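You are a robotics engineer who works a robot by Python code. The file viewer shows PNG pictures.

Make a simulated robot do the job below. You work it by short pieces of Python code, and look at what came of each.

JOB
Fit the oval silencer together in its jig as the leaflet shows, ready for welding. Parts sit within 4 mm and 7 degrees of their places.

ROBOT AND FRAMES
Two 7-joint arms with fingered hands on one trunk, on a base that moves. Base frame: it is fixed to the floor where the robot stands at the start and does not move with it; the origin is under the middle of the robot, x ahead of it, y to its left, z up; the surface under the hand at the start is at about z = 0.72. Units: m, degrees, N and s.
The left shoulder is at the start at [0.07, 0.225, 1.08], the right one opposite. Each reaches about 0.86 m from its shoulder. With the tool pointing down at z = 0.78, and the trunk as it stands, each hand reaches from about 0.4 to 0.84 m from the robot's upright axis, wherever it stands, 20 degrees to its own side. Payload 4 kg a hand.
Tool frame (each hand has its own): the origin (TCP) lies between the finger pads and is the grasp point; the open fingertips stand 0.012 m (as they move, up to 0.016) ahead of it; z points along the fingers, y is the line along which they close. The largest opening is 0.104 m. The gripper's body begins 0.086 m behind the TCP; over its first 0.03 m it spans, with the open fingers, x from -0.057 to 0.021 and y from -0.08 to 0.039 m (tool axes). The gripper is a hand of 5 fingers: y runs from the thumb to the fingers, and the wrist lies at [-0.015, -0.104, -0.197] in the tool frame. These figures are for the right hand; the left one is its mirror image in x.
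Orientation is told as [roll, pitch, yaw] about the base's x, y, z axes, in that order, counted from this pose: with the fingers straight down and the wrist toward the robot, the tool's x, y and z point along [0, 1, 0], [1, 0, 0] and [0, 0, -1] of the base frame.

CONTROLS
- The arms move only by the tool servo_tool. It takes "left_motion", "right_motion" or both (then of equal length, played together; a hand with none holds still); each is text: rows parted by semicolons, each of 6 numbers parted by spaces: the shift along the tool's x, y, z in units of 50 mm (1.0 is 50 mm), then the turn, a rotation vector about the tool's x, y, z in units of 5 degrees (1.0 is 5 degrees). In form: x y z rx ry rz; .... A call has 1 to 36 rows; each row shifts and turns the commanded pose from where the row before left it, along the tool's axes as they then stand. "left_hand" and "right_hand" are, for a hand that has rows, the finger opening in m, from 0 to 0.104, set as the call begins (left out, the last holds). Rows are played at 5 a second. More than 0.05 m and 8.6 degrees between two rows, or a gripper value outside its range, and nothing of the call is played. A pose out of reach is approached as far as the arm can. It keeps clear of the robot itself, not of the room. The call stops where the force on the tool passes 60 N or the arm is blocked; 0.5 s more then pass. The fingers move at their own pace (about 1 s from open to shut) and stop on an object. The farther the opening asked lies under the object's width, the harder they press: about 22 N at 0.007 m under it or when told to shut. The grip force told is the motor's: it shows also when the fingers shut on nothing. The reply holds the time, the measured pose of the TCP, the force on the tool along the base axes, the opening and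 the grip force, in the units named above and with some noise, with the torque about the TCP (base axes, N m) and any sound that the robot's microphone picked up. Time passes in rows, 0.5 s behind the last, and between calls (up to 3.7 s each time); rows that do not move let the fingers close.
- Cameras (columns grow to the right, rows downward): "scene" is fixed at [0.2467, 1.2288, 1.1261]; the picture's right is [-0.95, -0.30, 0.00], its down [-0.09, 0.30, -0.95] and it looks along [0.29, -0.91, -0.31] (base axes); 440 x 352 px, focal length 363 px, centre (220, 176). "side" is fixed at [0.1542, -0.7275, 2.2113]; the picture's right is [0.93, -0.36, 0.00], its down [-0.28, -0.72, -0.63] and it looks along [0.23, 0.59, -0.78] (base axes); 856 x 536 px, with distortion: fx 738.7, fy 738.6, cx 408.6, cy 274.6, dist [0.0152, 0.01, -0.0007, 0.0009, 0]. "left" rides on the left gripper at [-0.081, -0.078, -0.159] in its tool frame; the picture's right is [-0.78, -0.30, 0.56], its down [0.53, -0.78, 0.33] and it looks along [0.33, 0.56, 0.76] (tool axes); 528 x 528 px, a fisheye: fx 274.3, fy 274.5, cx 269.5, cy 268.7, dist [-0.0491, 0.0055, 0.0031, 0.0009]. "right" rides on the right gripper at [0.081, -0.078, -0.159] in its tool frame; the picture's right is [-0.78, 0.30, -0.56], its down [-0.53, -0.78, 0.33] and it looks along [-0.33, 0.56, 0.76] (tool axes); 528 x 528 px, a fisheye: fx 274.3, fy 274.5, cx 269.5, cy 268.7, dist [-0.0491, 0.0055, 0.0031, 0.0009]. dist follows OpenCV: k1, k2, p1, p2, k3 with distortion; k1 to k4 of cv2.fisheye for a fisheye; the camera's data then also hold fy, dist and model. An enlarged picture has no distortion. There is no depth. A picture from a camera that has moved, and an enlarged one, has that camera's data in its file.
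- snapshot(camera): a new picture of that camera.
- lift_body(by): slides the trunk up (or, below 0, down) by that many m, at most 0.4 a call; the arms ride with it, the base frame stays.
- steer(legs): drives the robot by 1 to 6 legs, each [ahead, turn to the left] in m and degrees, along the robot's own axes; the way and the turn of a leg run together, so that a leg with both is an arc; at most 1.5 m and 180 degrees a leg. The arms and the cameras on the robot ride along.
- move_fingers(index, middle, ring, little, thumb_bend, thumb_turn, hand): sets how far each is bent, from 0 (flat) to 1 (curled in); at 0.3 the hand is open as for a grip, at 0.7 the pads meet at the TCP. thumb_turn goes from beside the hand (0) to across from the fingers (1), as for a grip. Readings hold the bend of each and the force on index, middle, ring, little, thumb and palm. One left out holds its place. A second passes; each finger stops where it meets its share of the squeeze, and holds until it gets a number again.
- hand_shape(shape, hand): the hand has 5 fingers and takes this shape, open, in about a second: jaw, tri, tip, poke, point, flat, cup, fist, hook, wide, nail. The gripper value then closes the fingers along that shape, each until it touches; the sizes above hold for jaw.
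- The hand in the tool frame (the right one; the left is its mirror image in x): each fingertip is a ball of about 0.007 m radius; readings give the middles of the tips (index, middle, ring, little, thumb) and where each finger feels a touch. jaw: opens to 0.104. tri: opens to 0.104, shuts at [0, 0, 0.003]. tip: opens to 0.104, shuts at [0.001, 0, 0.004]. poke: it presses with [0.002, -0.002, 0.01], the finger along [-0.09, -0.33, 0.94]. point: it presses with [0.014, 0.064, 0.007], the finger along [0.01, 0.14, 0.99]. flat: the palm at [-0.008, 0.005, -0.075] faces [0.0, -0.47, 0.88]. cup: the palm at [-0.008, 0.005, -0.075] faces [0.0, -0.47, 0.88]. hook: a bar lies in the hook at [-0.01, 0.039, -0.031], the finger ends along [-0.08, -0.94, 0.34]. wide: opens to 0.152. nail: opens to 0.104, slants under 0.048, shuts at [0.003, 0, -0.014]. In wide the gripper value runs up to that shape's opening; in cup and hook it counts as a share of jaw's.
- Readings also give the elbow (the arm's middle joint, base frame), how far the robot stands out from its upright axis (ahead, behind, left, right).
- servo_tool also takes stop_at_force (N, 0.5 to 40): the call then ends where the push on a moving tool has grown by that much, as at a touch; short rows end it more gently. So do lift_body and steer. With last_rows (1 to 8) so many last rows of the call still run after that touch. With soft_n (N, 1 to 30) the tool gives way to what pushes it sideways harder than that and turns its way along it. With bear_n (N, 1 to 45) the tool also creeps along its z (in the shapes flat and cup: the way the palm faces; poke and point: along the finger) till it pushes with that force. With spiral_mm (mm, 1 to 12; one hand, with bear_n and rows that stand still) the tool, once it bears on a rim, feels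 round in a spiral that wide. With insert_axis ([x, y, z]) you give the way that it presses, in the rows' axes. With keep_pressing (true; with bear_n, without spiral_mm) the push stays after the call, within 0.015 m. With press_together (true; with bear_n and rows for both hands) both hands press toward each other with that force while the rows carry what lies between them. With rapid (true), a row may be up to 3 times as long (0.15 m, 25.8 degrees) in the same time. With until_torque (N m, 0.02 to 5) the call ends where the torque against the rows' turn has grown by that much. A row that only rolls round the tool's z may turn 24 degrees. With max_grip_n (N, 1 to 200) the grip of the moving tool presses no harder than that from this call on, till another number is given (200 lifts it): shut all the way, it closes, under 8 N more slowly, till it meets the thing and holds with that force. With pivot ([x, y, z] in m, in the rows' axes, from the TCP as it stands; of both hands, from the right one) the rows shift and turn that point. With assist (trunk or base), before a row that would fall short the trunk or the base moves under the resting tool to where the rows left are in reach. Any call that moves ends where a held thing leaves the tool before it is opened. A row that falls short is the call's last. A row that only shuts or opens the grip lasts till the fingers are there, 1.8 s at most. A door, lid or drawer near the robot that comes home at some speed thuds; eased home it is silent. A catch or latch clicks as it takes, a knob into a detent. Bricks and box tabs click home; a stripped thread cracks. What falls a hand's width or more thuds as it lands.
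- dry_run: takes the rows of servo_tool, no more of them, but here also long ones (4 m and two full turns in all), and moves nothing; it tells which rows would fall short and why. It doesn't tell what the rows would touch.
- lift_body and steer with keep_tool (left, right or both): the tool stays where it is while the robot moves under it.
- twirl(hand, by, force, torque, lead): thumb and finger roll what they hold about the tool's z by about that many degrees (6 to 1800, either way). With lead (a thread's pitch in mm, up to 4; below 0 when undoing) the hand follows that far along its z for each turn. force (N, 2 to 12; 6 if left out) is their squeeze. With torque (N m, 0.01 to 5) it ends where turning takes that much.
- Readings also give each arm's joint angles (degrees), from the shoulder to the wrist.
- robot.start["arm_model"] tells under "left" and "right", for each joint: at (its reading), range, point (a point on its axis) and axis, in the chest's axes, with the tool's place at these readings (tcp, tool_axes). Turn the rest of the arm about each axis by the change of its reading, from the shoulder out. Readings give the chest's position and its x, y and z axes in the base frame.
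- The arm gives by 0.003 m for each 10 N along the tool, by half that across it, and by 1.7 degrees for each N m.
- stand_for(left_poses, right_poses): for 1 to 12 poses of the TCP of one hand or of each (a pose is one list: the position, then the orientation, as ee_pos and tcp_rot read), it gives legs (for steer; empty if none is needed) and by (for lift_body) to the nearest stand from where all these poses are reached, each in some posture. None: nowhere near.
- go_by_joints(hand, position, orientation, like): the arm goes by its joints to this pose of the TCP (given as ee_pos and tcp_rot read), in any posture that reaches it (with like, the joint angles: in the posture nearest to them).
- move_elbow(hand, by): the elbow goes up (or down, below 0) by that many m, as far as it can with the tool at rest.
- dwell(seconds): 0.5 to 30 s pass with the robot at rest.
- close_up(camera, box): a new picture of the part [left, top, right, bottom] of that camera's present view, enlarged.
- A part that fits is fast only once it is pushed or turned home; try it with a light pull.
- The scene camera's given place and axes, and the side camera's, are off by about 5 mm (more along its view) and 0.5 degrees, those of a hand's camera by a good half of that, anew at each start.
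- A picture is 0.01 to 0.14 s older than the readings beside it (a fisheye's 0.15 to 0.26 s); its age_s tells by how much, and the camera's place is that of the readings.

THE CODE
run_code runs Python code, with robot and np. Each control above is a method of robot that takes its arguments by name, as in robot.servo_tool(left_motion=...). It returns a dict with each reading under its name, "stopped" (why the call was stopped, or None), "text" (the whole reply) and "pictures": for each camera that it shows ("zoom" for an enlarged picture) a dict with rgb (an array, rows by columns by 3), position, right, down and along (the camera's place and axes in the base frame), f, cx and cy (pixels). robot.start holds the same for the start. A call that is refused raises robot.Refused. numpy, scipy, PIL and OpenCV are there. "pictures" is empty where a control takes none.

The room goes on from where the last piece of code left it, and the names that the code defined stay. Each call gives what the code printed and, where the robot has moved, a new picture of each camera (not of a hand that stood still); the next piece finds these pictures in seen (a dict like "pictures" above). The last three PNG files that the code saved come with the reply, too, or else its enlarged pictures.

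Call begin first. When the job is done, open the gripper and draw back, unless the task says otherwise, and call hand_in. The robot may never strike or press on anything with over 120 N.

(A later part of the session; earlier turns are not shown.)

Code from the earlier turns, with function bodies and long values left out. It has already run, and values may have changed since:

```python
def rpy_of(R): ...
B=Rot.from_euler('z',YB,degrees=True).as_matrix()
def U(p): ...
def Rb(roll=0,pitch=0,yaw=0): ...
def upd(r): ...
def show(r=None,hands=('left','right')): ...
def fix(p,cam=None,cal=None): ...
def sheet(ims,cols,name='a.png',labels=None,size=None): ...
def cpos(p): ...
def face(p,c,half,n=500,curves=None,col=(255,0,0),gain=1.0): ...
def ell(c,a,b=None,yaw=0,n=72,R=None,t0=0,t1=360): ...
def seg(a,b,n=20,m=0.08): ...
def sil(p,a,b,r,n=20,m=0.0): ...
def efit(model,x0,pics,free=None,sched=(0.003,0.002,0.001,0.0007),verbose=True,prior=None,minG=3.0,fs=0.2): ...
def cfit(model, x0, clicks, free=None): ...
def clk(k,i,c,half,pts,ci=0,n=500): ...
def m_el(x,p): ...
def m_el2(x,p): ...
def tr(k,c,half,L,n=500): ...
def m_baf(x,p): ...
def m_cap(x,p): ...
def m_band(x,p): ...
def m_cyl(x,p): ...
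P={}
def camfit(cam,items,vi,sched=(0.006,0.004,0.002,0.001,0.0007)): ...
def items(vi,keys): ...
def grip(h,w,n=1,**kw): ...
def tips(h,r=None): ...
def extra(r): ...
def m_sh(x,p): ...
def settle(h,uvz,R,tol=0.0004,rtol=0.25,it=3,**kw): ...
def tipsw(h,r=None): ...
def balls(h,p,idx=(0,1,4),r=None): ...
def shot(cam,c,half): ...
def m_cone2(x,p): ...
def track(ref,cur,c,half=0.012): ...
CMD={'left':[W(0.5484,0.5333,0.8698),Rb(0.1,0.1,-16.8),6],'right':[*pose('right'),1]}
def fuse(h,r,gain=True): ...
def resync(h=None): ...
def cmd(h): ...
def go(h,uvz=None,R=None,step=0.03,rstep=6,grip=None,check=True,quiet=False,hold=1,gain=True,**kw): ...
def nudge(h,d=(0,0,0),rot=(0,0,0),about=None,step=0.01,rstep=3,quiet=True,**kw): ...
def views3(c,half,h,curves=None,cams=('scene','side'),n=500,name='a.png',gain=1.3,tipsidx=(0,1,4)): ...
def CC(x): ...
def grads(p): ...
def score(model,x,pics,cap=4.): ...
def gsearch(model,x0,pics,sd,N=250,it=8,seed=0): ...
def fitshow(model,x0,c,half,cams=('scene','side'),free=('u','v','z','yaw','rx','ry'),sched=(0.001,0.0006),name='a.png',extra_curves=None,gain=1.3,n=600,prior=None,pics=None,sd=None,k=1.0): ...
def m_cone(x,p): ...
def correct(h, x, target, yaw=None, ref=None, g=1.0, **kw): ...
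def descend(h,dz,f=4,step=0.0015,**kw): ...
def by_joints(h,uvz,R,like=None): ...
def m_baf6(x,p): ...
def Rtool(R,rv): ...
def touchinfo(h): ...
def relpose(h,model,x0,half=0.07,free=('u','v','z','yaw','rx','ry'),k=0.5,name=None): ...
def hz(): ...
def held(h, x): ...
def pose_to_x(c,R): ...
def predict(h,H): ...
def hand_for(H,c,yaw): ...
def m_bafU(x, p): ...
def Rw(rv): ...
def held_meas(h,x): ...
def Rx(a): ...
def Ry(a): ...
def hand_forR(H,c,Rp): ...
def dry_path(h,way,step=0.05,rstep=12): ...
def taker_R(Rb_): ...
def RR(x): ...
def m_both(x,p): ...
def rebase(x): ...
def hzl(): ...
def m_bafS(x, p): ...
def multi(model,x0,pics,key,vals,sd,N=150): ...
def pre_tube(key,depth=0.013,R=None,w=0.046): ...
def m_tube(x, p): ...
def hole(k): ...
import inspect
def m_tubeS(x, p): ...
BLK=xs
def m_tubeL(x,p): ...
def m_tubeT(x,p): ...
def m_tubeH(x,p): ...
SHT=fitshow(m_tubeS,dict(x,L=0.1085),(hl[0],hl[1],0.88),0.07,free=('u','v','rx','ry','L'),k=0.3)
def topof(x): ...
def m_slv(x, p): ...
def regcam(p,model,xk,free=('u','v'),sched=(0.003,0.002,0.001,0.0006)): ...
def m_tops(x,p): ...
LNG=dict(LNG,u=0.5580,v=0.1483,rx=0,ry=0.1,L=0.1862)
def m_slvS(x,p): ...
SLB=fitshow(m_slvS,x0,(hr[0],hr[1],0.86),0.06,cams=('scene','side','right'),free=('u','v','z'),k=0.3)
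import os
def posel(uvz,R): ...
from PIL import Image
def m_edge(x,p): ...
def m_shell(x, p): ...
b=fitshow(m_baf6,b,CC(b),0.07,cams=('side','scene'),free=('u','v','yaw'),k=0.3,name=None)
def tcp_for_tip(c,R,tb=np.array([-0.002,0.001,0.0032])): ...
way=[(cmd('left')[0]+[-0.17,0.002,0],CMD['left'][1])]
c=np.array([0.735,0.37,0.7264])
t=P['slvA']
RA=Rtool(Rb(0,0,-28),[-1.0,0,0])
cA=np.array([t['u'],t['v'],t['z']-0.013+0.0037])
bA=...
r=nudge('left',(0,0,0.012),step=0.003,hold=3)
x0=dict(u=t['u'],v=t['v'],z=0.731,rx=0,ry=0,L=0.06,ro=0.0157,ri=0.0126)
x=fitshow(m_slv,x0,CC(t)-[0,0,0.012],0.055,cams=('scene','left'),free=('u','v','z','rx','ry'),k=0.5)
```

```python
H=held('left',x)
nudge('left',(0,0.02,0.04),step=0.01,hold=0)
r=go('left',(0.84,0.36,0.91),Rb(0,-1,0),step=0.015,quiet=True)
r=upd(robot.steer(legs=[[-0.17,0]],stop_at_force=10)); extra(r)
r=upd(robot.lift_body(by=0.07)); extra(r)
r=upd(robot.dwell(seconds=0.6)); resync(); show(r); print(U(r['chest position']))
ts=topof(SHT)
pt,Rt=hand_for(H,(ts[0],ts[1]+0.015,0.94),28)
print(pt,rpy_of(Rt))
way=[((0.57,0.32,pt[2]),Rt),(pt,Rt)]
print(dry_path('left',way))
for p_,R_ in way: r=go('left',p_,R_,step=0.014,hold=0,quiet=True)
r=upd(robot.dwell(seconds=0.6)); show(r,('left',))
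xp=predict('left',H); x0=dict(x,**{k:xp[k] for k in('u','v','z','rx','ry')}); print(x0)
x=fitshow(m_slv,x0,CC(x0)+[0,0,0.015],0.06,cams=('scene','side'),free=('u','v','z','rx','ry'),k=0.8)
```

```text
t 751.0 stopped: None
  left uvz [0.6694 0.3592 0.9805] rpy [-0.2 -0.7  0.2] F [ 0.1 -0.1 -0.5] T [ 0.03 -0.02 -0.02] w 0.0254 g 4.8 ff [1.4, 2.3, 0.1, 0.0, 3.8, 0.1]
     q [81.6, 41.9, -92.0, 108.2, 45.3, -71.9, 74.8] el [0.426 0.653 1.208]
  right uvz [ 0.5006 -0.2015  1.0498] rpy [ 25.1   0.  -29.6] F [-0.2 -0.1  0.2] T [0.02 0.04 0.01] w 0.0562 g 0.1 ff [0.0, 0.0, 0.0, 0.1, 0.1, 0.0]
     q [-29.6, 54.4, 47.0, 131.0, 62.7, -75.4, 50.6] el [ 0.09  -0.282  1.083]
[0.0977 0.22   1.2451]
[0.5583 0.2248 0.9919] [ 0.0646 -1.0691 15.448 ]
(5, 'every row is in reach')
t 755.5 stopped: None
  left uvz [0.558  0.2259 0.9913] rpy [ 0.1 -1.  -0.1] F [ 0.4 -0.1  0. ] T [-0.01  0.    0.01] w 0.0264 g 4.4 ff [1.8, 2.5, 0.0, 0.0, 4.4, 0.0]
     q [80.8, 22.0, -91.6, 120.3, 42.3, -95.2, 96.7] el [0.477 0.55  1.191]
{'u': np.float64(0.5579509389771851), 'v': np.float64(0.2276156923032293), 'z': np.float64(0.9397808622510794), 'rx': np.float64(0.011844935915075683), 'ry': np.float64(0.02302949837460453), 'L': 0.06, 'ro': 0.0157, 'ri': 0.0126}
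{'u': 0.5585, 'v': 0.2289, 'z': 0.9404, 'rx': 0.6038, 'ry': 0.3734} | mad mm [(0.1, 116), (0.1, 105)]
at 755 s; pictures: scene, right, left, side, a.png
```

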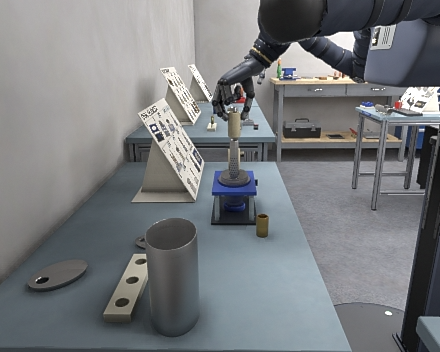

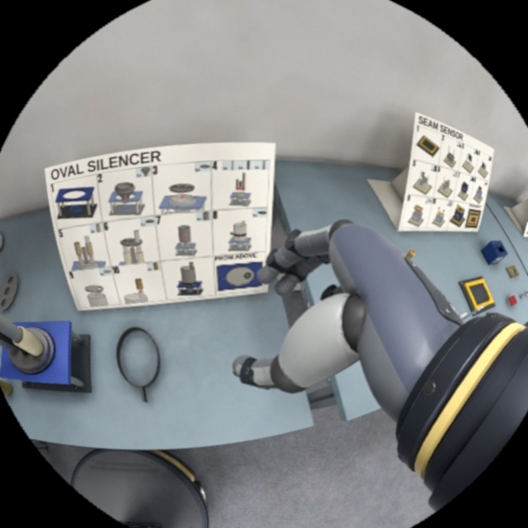

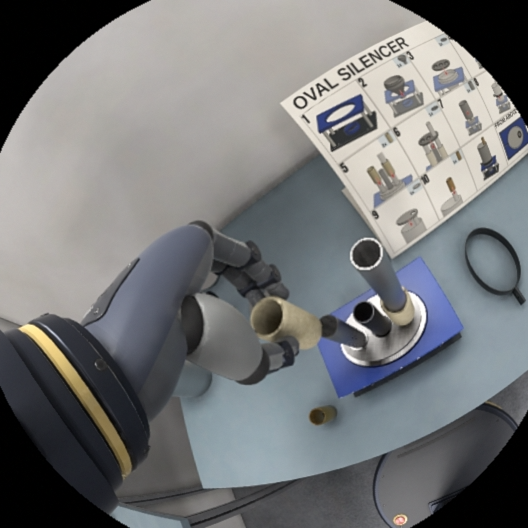

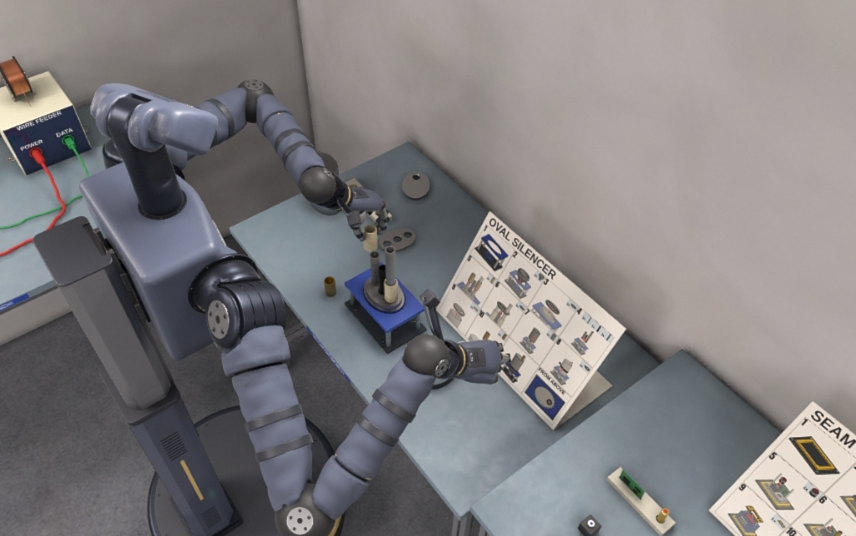

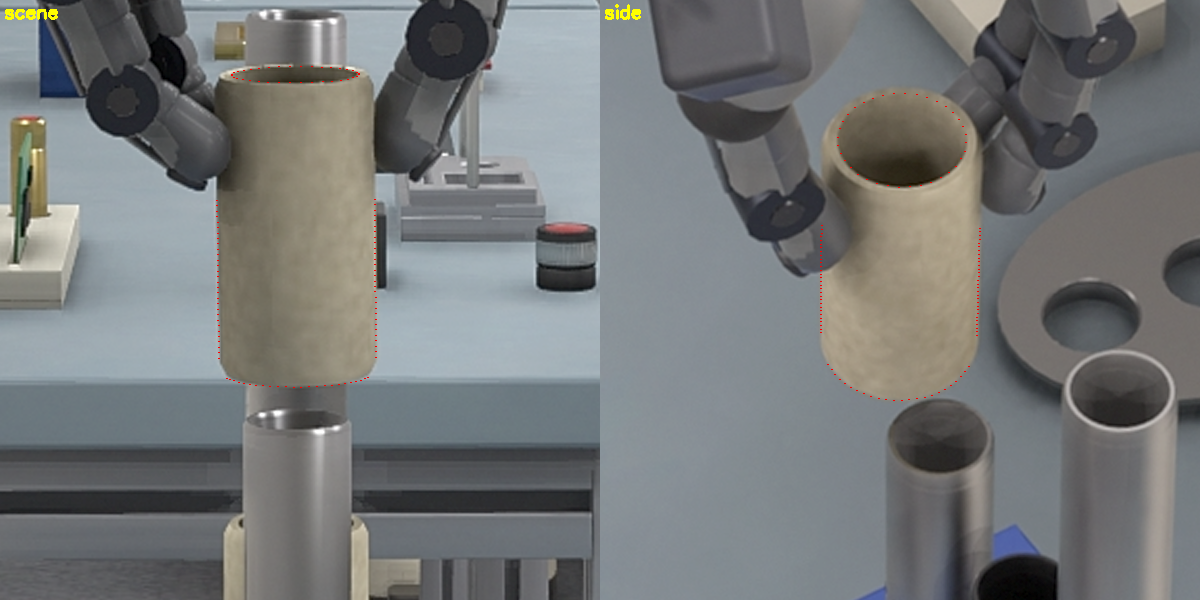

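```python
correct('left',x,(ts[0],ts[1],0.931),step=0.004,hold=3)
x0=dict(x,u=ts[0],v=ts[1],z=0.931,rx=0,ry=0)
x=fitshow(m_slv,x0,CC(x0)+[0,0,0.015],0.06,cams=('scene','side'),free=('u','v','z','rx','ry'),k=0.3,name='b.png')
e=CC(x)[:2]-ts[:2]; print(e)
assert np.linalg.norm(e)<0.0015
nudge('left',(-e[0],-e[1],0),hold=1)
z0=cmd('left')[0][2]
st=descend('left',0.012,f=1.5,step=0.002)
if not st: st=descend('left',0.080,f=1.5,step=0.004)
if not st: st=descend('left',0.014,f=1.5,step=0.0015)
print('went down',z0-cmd('left')[0][2])
pics=views3((0.558,0.2,0.88),0.07,None,None,('scene','side','left'),n=600)
```

```text
correct d mm [ -0.4 -16.6  -9.4] rot [-0.6  -0.37  0.  ]
{'u': 0.5581, 'v': 0.2112, 'z': 0.9311, 'rx': 0.0242, 'ry': -0.1274} | mad mm [(0.09, 119), (0.11, 106)]
[ 0.0001 -0.0011]
stopped: None
t 760.3 stopped: None
  left uvz [0.5577 0.2089 0.9706] rpy [-0.4 -1.5 -0.1] F [ 0.2  0.1 -0.2] T [-0.03  0.04 -0.01] w 0.0271 g 5.3 ff [1.8, 2.3, 0.1, 0.0, 4.0, 0.1]
     q [78.2, 19.3, -94.2, 117.8, 38.3, -93.9, 98.6] el [0.48  0.536 1.18 ]
stopped: None
t 765.4 stopped: None
  left uvz [0.5583 0.2085 0.8893] rpy [-0.4 -1.5 -0.1] F [ 0.4 -0.1 -0.3] T [0.01 0.02 0.02] w 0.0259 g 4.9 ff [2.1, 2.7, 0.1, 0.0, 4.6, 0.0]
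     q [70.5, 18.5, -100.8, 111.9, 28.0, -87.6, 100.8] el [0.468 0.533 1.139]
   >> stopped in row 8 (left hand): the force on the tool changed by as much as was asked; the commanded pose now lies on the row's line, as far along as the tool got
stopped: stopped in row 8 (left hand): the force on the tool changed by as much as was asked; the commanded pose now lies on the row's line, as far along as the tool got
t 768.0 stopped: None
  left uvz [0.5576 0.2095 0.8823] rpy [-0.4 -1.5 -0.1] F [0.1 0.6 0.7] T [-0.   -0.01 -0.03] w 0.0259 g 5.4 ff [2.0, 2.8, 0.0, 0.1, 4.7, 0.0]
     q [70.2, 18.3, -101.9, 111.1, 27.3, -86.6, 101.4] el [0.467 0.533 1.134]
went down 0.09993290714261127
at 768 s; pictures: scene, left, side, b.png, a.png
```

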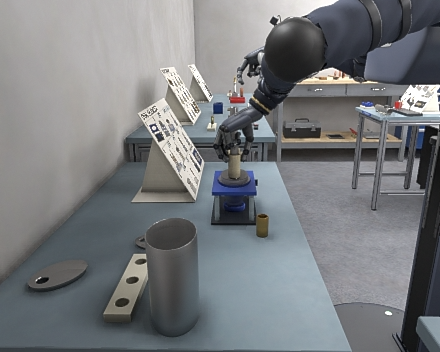

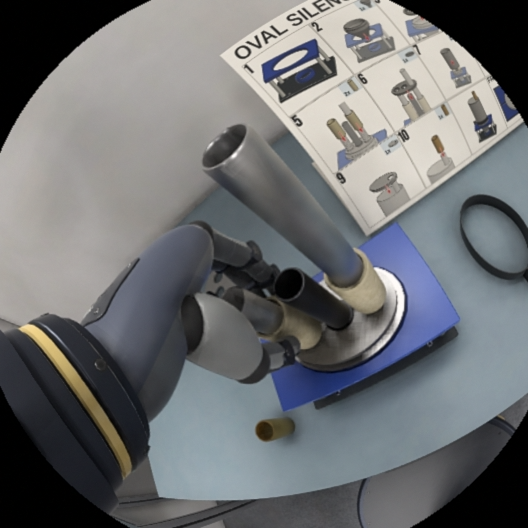

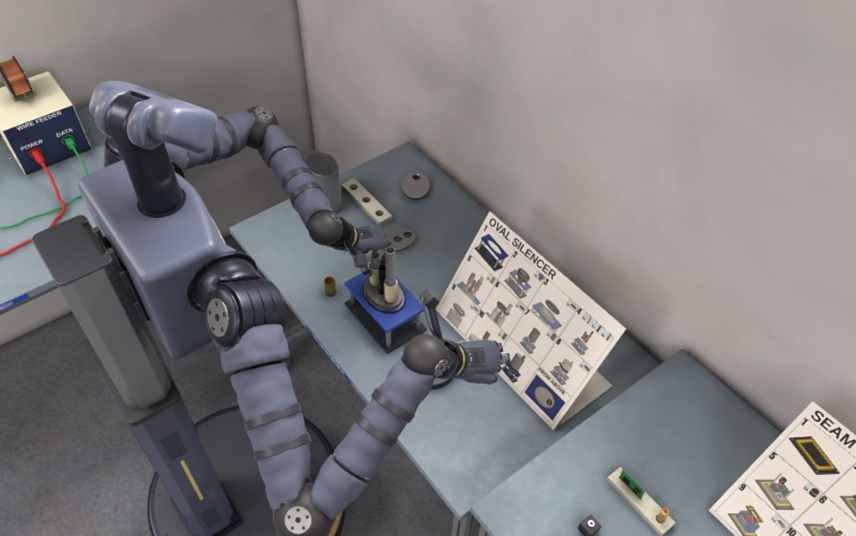

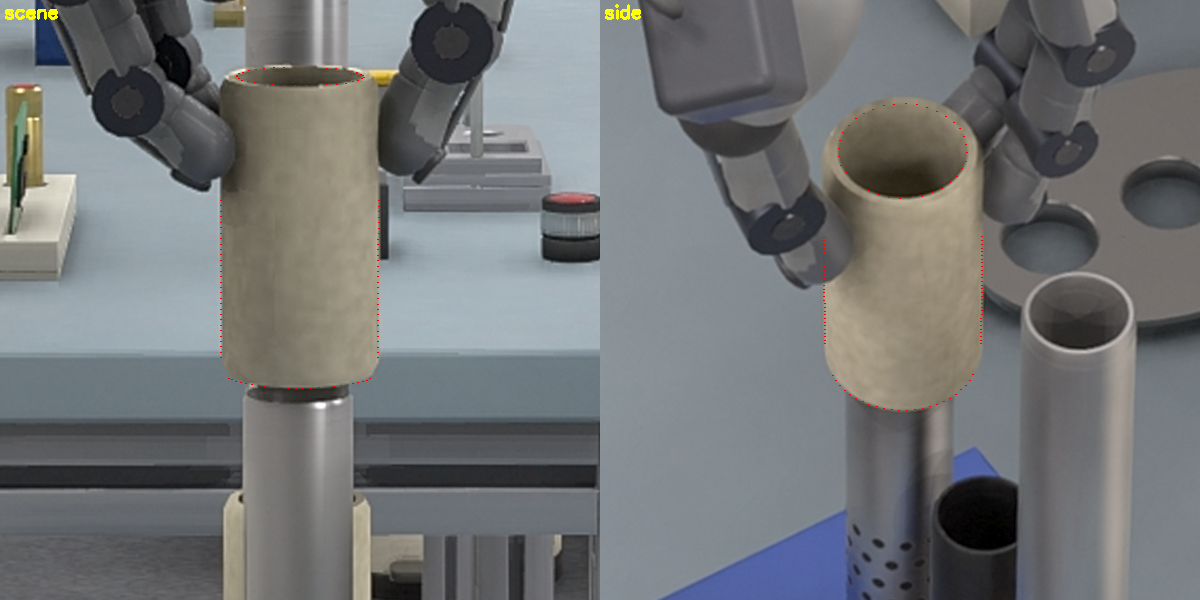

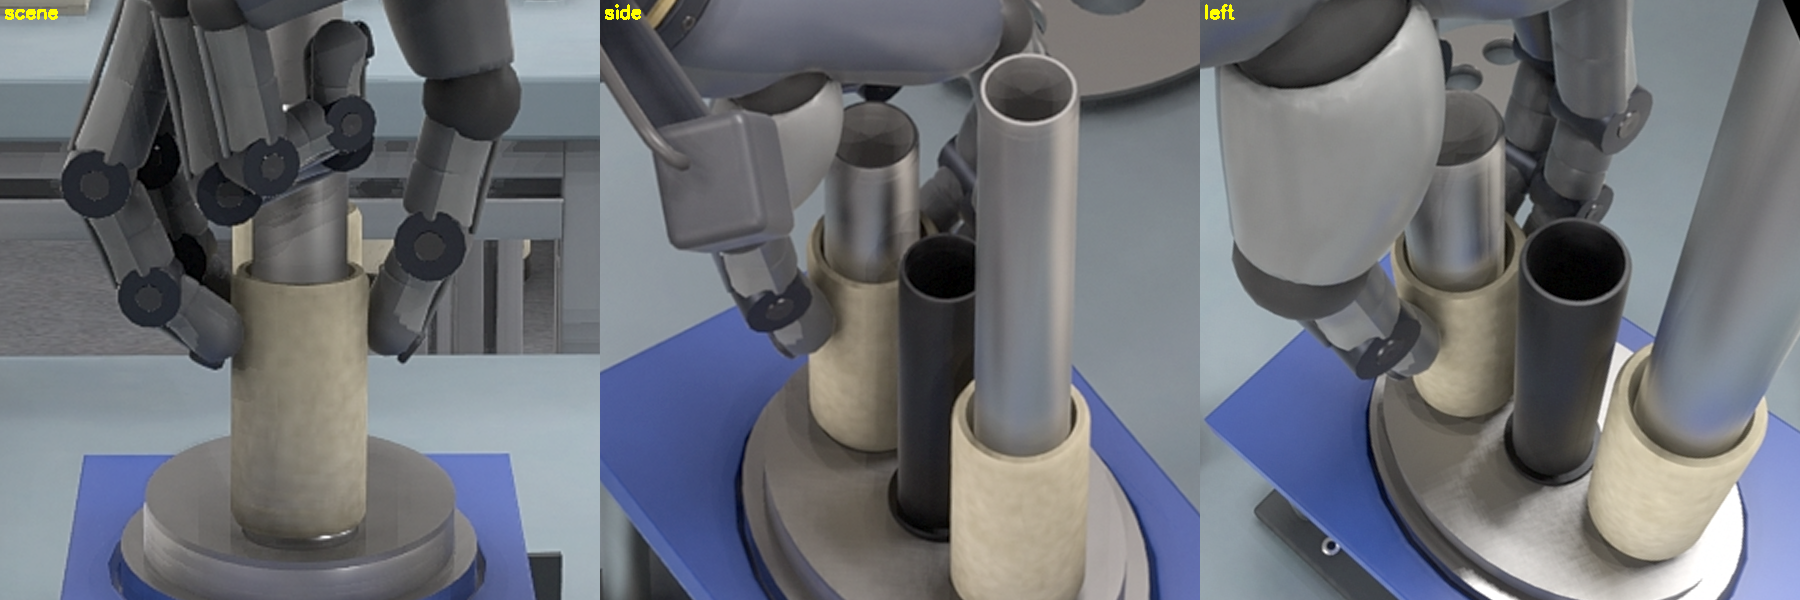

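```python
grip('left',0.056,5)
nudge('left',(0,0,0.065),step=0.008,hold=0)
nudge('left',(0,0.04,0.02),step=0.012,hold=0)
r=go('left',(0.69,0.40,0.93),Rb(0,0,0),step=0.02)
r=upd(robot.hand_shape(shape='poke',hand='left')); extra(r)
def m_top1(x,p):
    c=CC(x); d=cpos(p)-c; az=np.degrees(np.arctan2(d[1],d[0]))
    return [ell(c,0.0106,n=24,t0=az+105,t1=az+255),ell(c,0.0093,n=24,t0=az-75,t1=az+75)]+sil(p,c-[0,0,0.003],c-[0,0,x['len']],0.0107,20)
pics=[shot(c_,(0.558,0.18,0.93),0.10) for c_ in('scene','side')]
TOP={}
for n_,q,ln in(('short',SHT,0.03),('long',LNG,0.06)):
    c=topof(q); TOP[n_]=efit(m_top1,dict(u=c[0],v=c[1],z=c[2],len=ln),pics,free=['u','v','z'],sched=(0.001,0.0006))
c=topof(BLK); TOP['black']=efit(m_top1,dict(u=c[0],v=c[1],z=c[2],len=0.02),pics[1:],free=['u','v'],sched=(0.001,0.0006))
SLA=efit(m_slvS,dict(SLB,u=0.558,v=0.2125,z=0.8305,front=1),pics[:1],free=['u','z'],sched=(0.001,0.0006))
sheet([face(p,(0.558,0.18,0.92),0.095,800,sum([m_top1(q,p) for q in TOP.values()],[])+m_slvS(SLA,p)) for p in pics],2,'a.png')
```

```text
t 776.2 stopped: None
  left uvz [0.6906 0.4014 0.9282] rpy [ 0.   0.2 -0.2] F [-0.4  0.1 -0.5] T [ 0.01 -0.   -0.01] w 0.0552 g 0.1 ff [0.0, 0.0, 0.0, 0.0, 0.1, 0.0]
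     q [78.4, 44.8, -95.9, 101.6, 43.5, -61.7, 71.0] el [0.409 0.662 1.194]
{'u': 0.5579, 'v': 0.2118, 'z': 0.9259} | mad mm [(0.28, 82), (0.2, 87)]
{'u': 0.5584, 'v': 0.1489, 'z': 1.0023} | mad mm [(0.15, 88), (0.15, 86)]
{'u': 0.5578, 'v': 0.1805} | mad mm [(0.07, 61)]
{'u': 0.5584, 'z': 0.8305} | mad mm [(0.02, 74)]
at 778 s; pictures: scene, left, side, a.png
```

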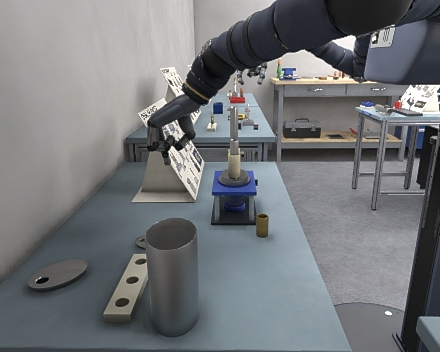

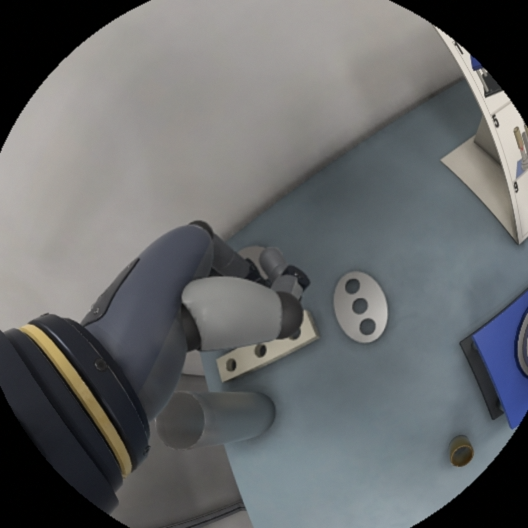

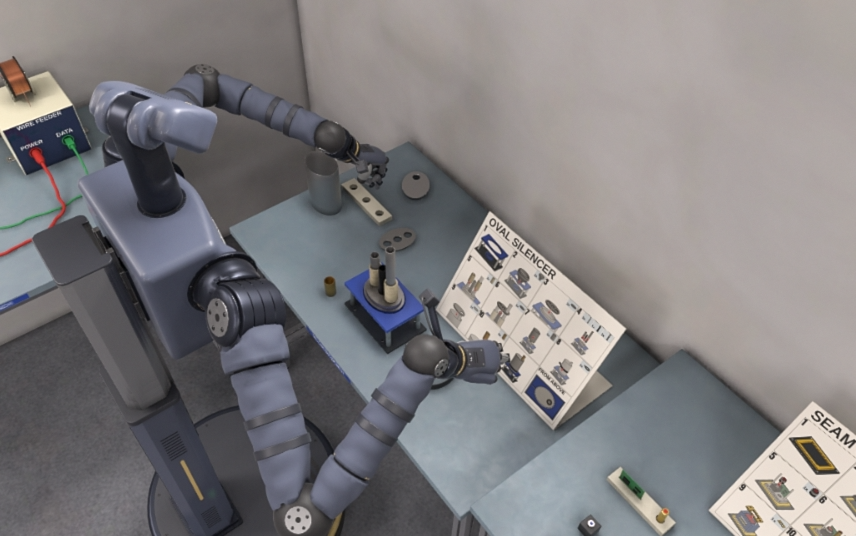

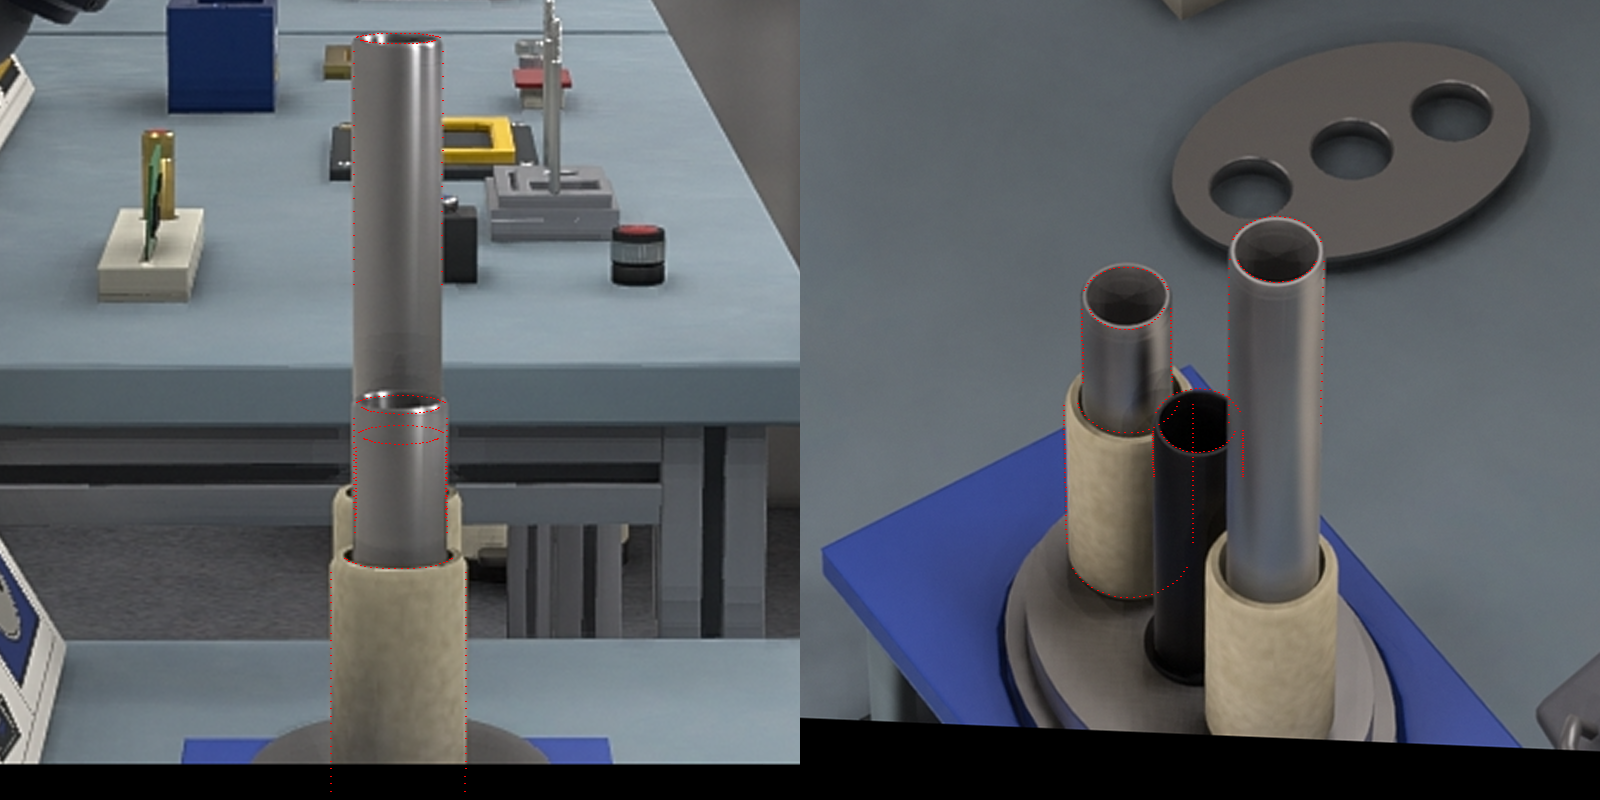

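```python
import json
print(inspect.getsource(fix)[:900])
zs=sorted([f for f in os.listdir('pics') if f.endswith('zoom.png')],key=lambda f:int(f.split('_')[0]))
for f in zs:
    n_=int(f.split('_')[0])
    if 1325<n_<1375:
        j=json.load(open('pics/'+f.replace('.png','.json'))); print(n_,np.round(U(j['position']),3),round(j['f']))
print(j)
```

```text
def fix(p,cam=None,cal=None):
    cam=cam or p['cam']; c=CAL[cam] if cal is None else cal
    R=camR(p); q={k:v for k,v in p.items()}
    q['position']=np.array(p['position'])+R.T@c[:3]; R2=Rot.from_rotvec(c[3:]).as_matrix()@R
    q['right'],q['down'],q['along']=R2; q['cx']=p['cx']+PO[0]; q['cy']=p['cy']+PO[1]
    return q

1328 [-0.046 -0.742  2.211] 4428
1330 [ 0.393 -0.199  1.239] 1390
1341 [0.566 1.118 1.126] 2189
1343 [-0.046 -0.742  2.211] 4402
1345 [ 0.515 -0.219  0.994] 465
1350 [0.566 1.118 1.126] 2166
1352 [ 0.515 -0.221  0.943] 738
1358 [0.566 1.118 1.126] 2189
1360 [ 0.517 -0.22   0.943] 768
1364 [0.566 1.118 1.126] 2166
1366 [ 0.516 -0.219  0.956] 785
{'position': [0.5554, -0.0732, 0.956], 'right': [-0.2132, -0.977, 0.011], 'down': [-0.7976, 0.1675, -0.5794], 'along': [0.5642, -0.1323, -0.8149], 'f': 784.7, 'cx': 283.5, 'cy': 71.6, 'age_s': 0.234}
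at 778 s; pictures: none, as the robot has not moved
```

```python
j=json.load(open('pics/1343_zoom.json')); j={k:(np.array(v) if isinstance(v,list) else v) for k,v in j.items()}
j['rgb']=np.array(Image.open('pics/1343_zoom.png').convert('RGB')); j['cam']='side'
pj=dict(shot('side',(0.59,-0.25,0.8),0.09)); keys=[k for k in pj if k not in j]; print(keys)
pj=fix(j); pj['vi']='side'
Rq=B.T@Rtool(Rb(0,0,-44.8),[0,34.8,0]); pq=np.array([0.5875,-0.2565,0.8165])
cur=[ell(pq+Rq@[0.032,0,-d],0.0107,R=Rq,n=40) for d in(0.065,0.085,0.104)]+[seg(pq+Rq@[xx,-0.06,-0.085],pq+Rq@[xx,0.06,-0.085],40) for xx in(0,)]
Image.fromarray(face(pj,pq+Rq@[0,0,-0.08],0.07,900,cur,gain=1.4)).save('a.png')
```

```text
['R', 'vi']
at 778 s; pictures: a.png
```

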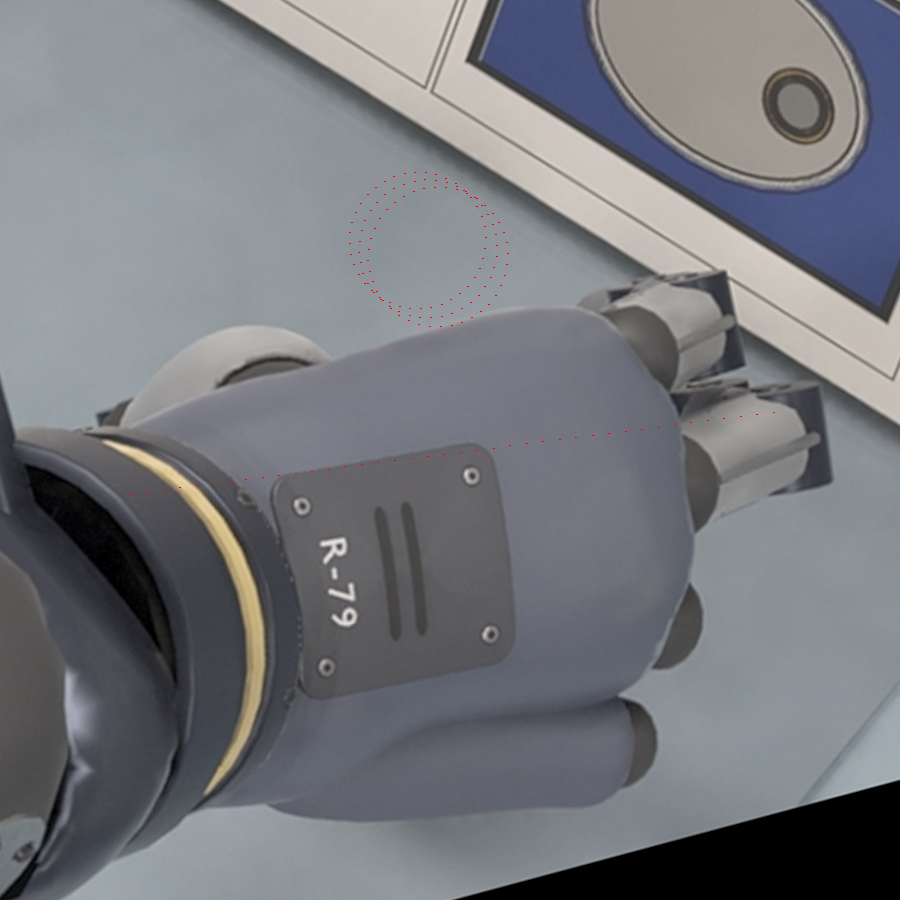

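```python
r=upd(robot.lift_body(by=-0.07)); resync()
hA=CC(bA)-0.032*RR(bA)[:,0]; print(hA)
def Rk_(yaw): return Rb(0,-15,yaw)
zf=0.7268
pathK=[((0.61,0.42,zf),5),((0.49,0.588,zf),30),((0.43,0.648,zf),42),((0.382,0.696,zf),45)]
way=[(tcp_for_tip(hA+[0,0,0.05],Rk_(0)),Rk_(0)),(tcp_for_tip(hA,Rk_(0)),Rk_(0))]+[(tcp_for_tip(c,Rk_(y)),Rk_(y)) for c,y in pathK]
print(dry_path('left',way))
go('left',*way[0],step=0.015,quiet=True)
r=go('left',tcp_for_tip(hA+[-0.001,-0.001,0.012],Rk_(0)),Rk_(0),step=0.008,stop_at_force=2,hold=2)
pics=views3(hA+[0,0,0.005],0.04,'left',lambda p:m_baf6(bA,p),('side','left'),n=600,tipsidx=(0,))
```

```text
[0.7036 0.3754 0.7264]
(16, 'every row is in reach')
t 783.2 stopped: None
  left uvz [0.7025 0.3773 0.7412] rpy [  0.1 -14.8   0.2] F [-0.2  0.2  0.1] T [-0.06  0.03  0.  ] w 0.0 g 0.1 ff [0.0, 0.0, 0.1, 0.0, 0.1, 0.1]
     q [59.9, 37.7, -97.3, 92.7, 4.4, -54.9, 93.3] el [0.403 0.634 1.035]
at 783 s; pictures: scene, right, left, side, a.png
```

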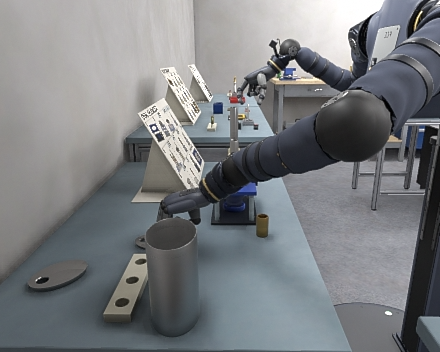

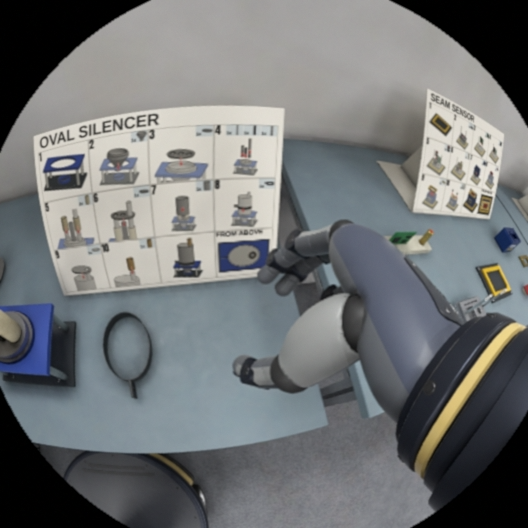

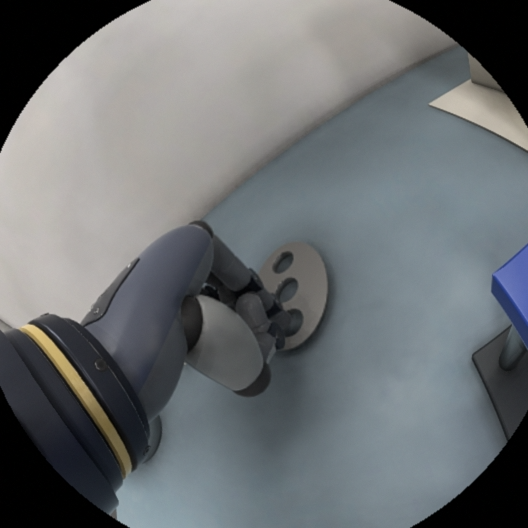

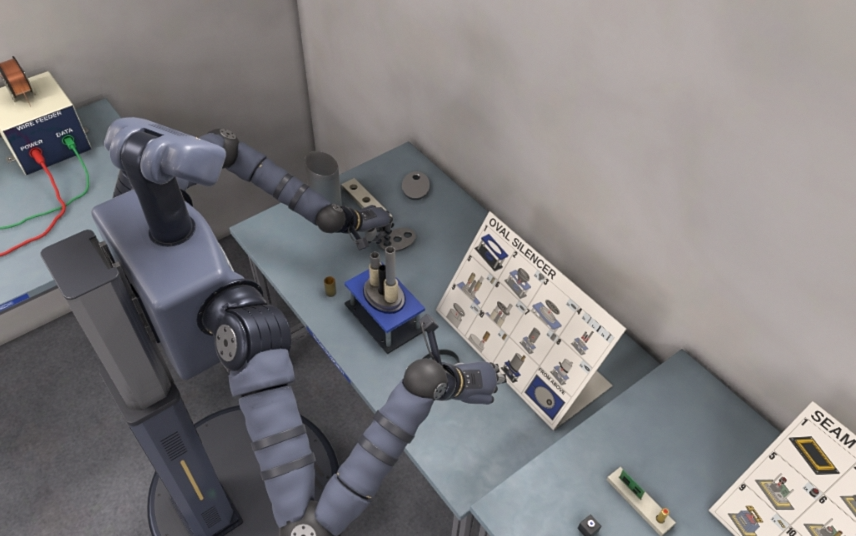

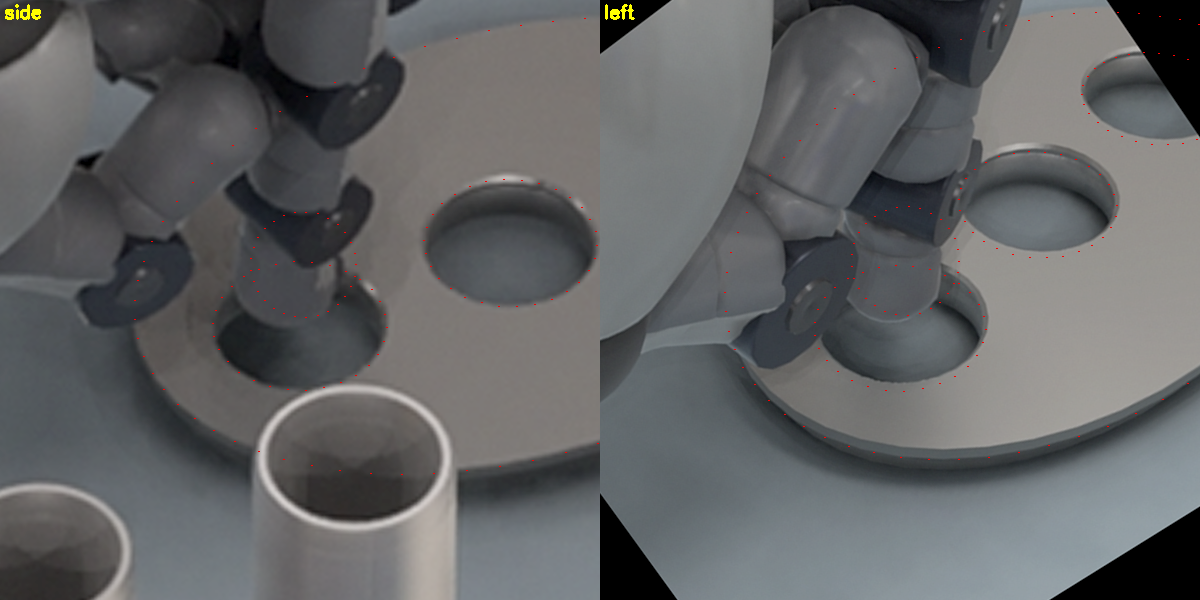

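```python
nudge('left',(0.001,-0.001,0),hold=0)
st=descend('left',0.016,f=1.5,step=0.001)
nudge('left',(0,0,0.0008),hold=1)
print(tipsw('left')[0]); zf=(cmd('left')[0]+cmd('left')[1]@[-0.002,0.001,0.0032])[2]; print(zf)
for c,y in pathK[:2]:
    r=go('left',tcp_for_tip((c[0],c[1],zf),Rk_(y)),Rk_(y),step=0.005,rstep=2,hold=0,stop_at_force=4,gain=False)
    if r['stopped']: break
r=upd(robot.dwell(seconds=0.5))
b2=fitshow(m_baf6,dict(bA,u=0.513,v=0.559,yaw=-52),(0.513,0.559,0.7264),0.08,cams=('side','scene','left'),free=('u','v','yaw'),sd=dict(u=0.003,v=0.003,yaw=4))
```

```text
>> stopped in row 14 (left hand): the force on the tool changed by as much as was asked; the commanded pose now lies on the row's line, as far along as the tool got
stopped: stopped in row 14 (left hand): the force on the tool changed by as much as was asked; the commanded pose now lies on the row's line, as far along as the tool got
t 787.7 stopped: None
  left uvz [0.7012 0.3755 0.7296] rpy [  0.1 -14.8   0.2] F [-0.2 -0.1  0.6] T [-0.01  0.03 -0.02] w 0.0 g 0.1 ff [0.4, 0.0, 0.0, 0.0, 0.1, 0.0]
     q [59.2, 36.6, -98.1, 90.5, 3.2, -53.7, 94.7] el [0.403 0.627 1.033]
[0.7011 0.373  0.7277]
0.7271582407780101
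t 793.3 stopped: None
  left uvz [0.6088 0.4224 0.7285] rpy [  0.1 -15.    4.7] F [0.7 0.1 0.3] T [-0.01 -0.01  0.  ] w 0.0 g 0.1 ff [0.6, 0.0, 0.0, 0.0, 0.0, 0.0]
     q [52.2, 48.9, -98.3, 109.0, -6.2, -64.4, 101.5] el [0.35  0.68  1.029]
t 803.5 stopped: None
  left uvz [0.4885 0.5878 0.7297] rpy [ -0.3 -15.1  29.9] F [ 0.4 -0.   0. ] T [0.02 0.   0.02] w 0.0 g 0.0 ff [0.4, 0.0, 0.1, 0.0, 0.0, 0.0]
     q [39.6, 71.4, -98.2, 121.8, -14.3, -75.2, 122.3] el [0.243 0.75  1.08 ]
Traceback (most recent call last):
  File "code142", line 9, in <module>
    b2=fitshow(m_baf6,dict(bA,u=0.513,v=0.559,yaw=-52),(0.513,0.559,0.7264),0.08,cams=('side','scene','left'),free=('u','v','yaw'),sd=dict(u=0.003,v=0.003,yaw=4))
  File "code36", line 30, in fitshow
    x=gsearch(model,x0,pics,sd)
  File "code36", line 22, in gsearch
    X=rng.multivariate_normal(mu,C,N*(3 if i==0 else 1)); sc=np.array([score(model,dict(x0,**dict(zip(ks,v))),pics) for v in X])
                                                                       ~~~~~^^^^^^^^^^^^^^^^^^^^^^^^^^^^^^^^^^^^^^^
  File "code36", line 12, in score
    uv=pj(p,np.vstack(Cs)); t=np.empty_like(uv); t[:-1]=uv[1:]-uv[:-1]; t[-1]=t[-2]
TypeError: 'dict' object is not callable
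at 804 s; pictures: scene, left, side, 1662_zoom.png, 1664_zoom.png, 1666_zoom.png
```

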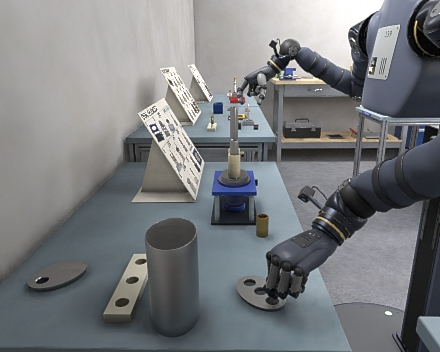

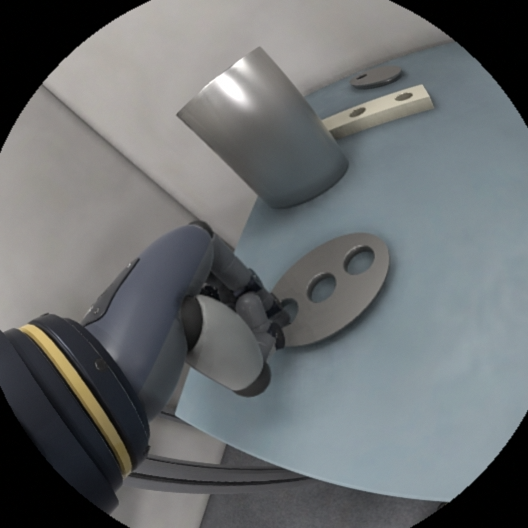

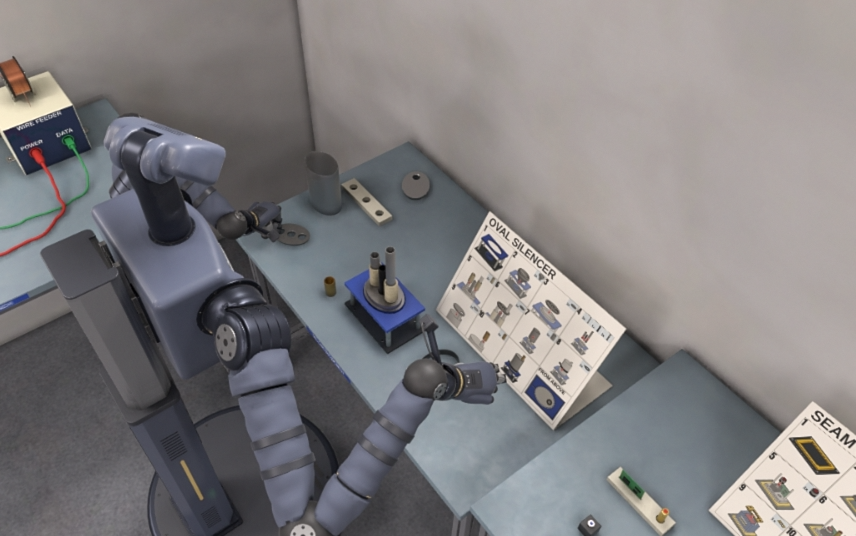

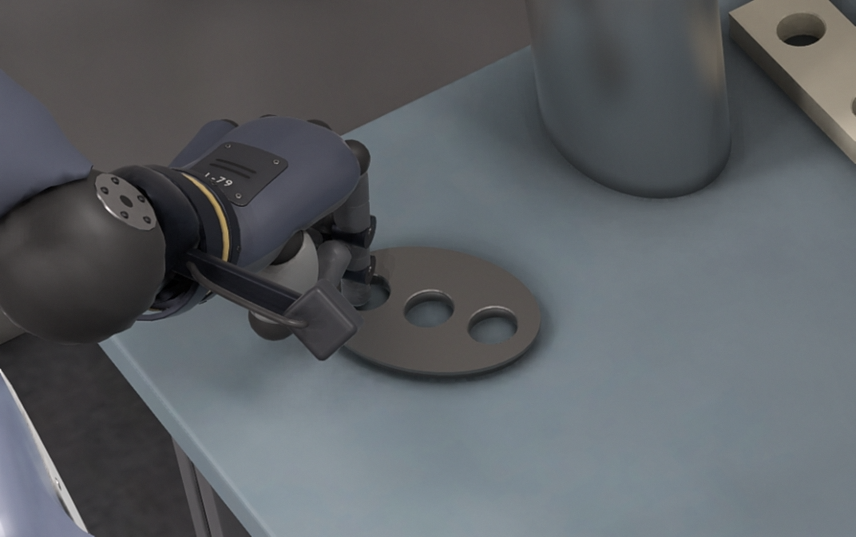

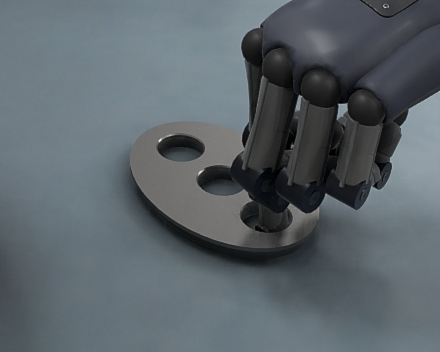

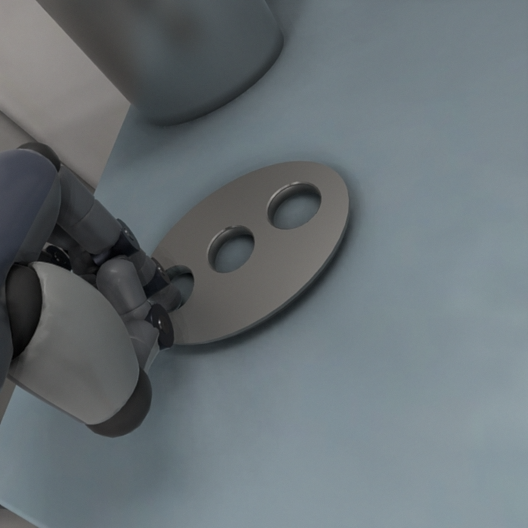

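```python
import linecache, ast
defs={}
for fn in sorted([k for k in linecache.cache if k.startswith('code')],key=lambda s:int(s[4:])):
    src=''.join(linecache.cache[fn][2])
    try: tree=ast.parse(src)
    except Exception: continue
    for nd in tree.body:
        if isinstance(nd,ast.FunctionDef): defs[nd.name]=(fn,ast.get_source_segment(src,nd))
bad=[n for n in defs if not callable(globals().get(n))]; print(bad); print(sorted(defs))
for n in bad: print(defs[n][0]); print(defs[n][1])
exec(defs['pj'][1],globals())
b2=fitshow(m_baf6,dict(bA,u=0.513,v=0.559,yaw=-52),(0.513,0.559,0.7264),0.08,cams=('side','scene','left'),free=('u','v','yaw'),sd=dict(u=0.003,v=0.003,yaw=4))
```

```text
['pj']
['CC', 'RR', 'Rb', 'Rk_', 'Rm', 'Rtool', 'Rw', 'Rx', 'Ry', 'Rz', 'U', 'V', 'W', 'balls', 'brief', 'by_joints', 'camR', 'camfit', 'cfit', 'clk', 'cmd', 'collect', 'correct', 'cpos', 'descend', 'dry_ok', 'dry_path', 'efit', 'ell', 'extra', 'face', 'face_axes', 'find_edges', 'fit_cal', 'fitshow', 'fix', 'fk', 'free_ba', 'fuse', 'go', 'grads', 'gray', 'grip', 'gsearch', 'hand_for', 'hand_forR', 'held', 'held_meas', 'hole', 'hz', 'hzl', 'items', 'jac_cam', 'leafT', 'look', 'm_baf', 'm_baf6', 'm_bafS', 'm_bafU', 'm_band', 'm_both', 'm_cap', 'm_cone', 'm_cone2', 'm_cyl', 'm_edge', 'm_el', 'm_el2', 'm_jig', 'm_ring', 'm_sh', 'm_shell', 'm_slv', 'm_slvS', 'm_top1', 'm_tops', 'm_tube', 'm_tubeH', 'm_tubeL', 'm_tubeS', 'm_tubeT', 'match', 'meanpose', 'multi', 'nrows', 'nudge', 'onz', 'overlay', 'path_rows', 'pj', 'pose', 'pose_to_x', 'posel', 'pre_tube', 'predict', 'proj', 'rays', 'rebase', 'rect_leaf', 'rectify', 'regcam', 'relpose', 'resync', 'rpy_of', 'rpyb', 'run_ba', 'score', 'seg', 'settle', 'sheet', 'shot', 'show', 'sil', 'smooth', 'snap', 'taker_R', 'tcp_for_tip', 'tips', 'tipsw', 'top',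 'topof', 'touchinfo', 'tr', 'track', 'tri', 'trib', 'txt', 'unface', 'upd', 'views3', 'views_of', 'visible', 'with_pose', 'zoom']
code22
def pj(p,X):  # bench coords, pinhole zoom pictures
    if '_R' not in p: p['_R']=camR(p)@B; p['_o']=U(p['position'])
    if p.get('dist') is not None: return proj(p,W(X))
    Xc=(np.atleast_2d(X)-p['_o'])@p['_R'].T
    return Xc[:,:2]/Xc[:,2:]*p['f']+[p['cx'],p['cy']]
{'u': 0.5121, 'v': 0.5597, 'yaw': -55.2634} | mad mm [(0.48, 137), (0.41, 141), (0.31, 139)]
at 804 s; pictures: a.png
```

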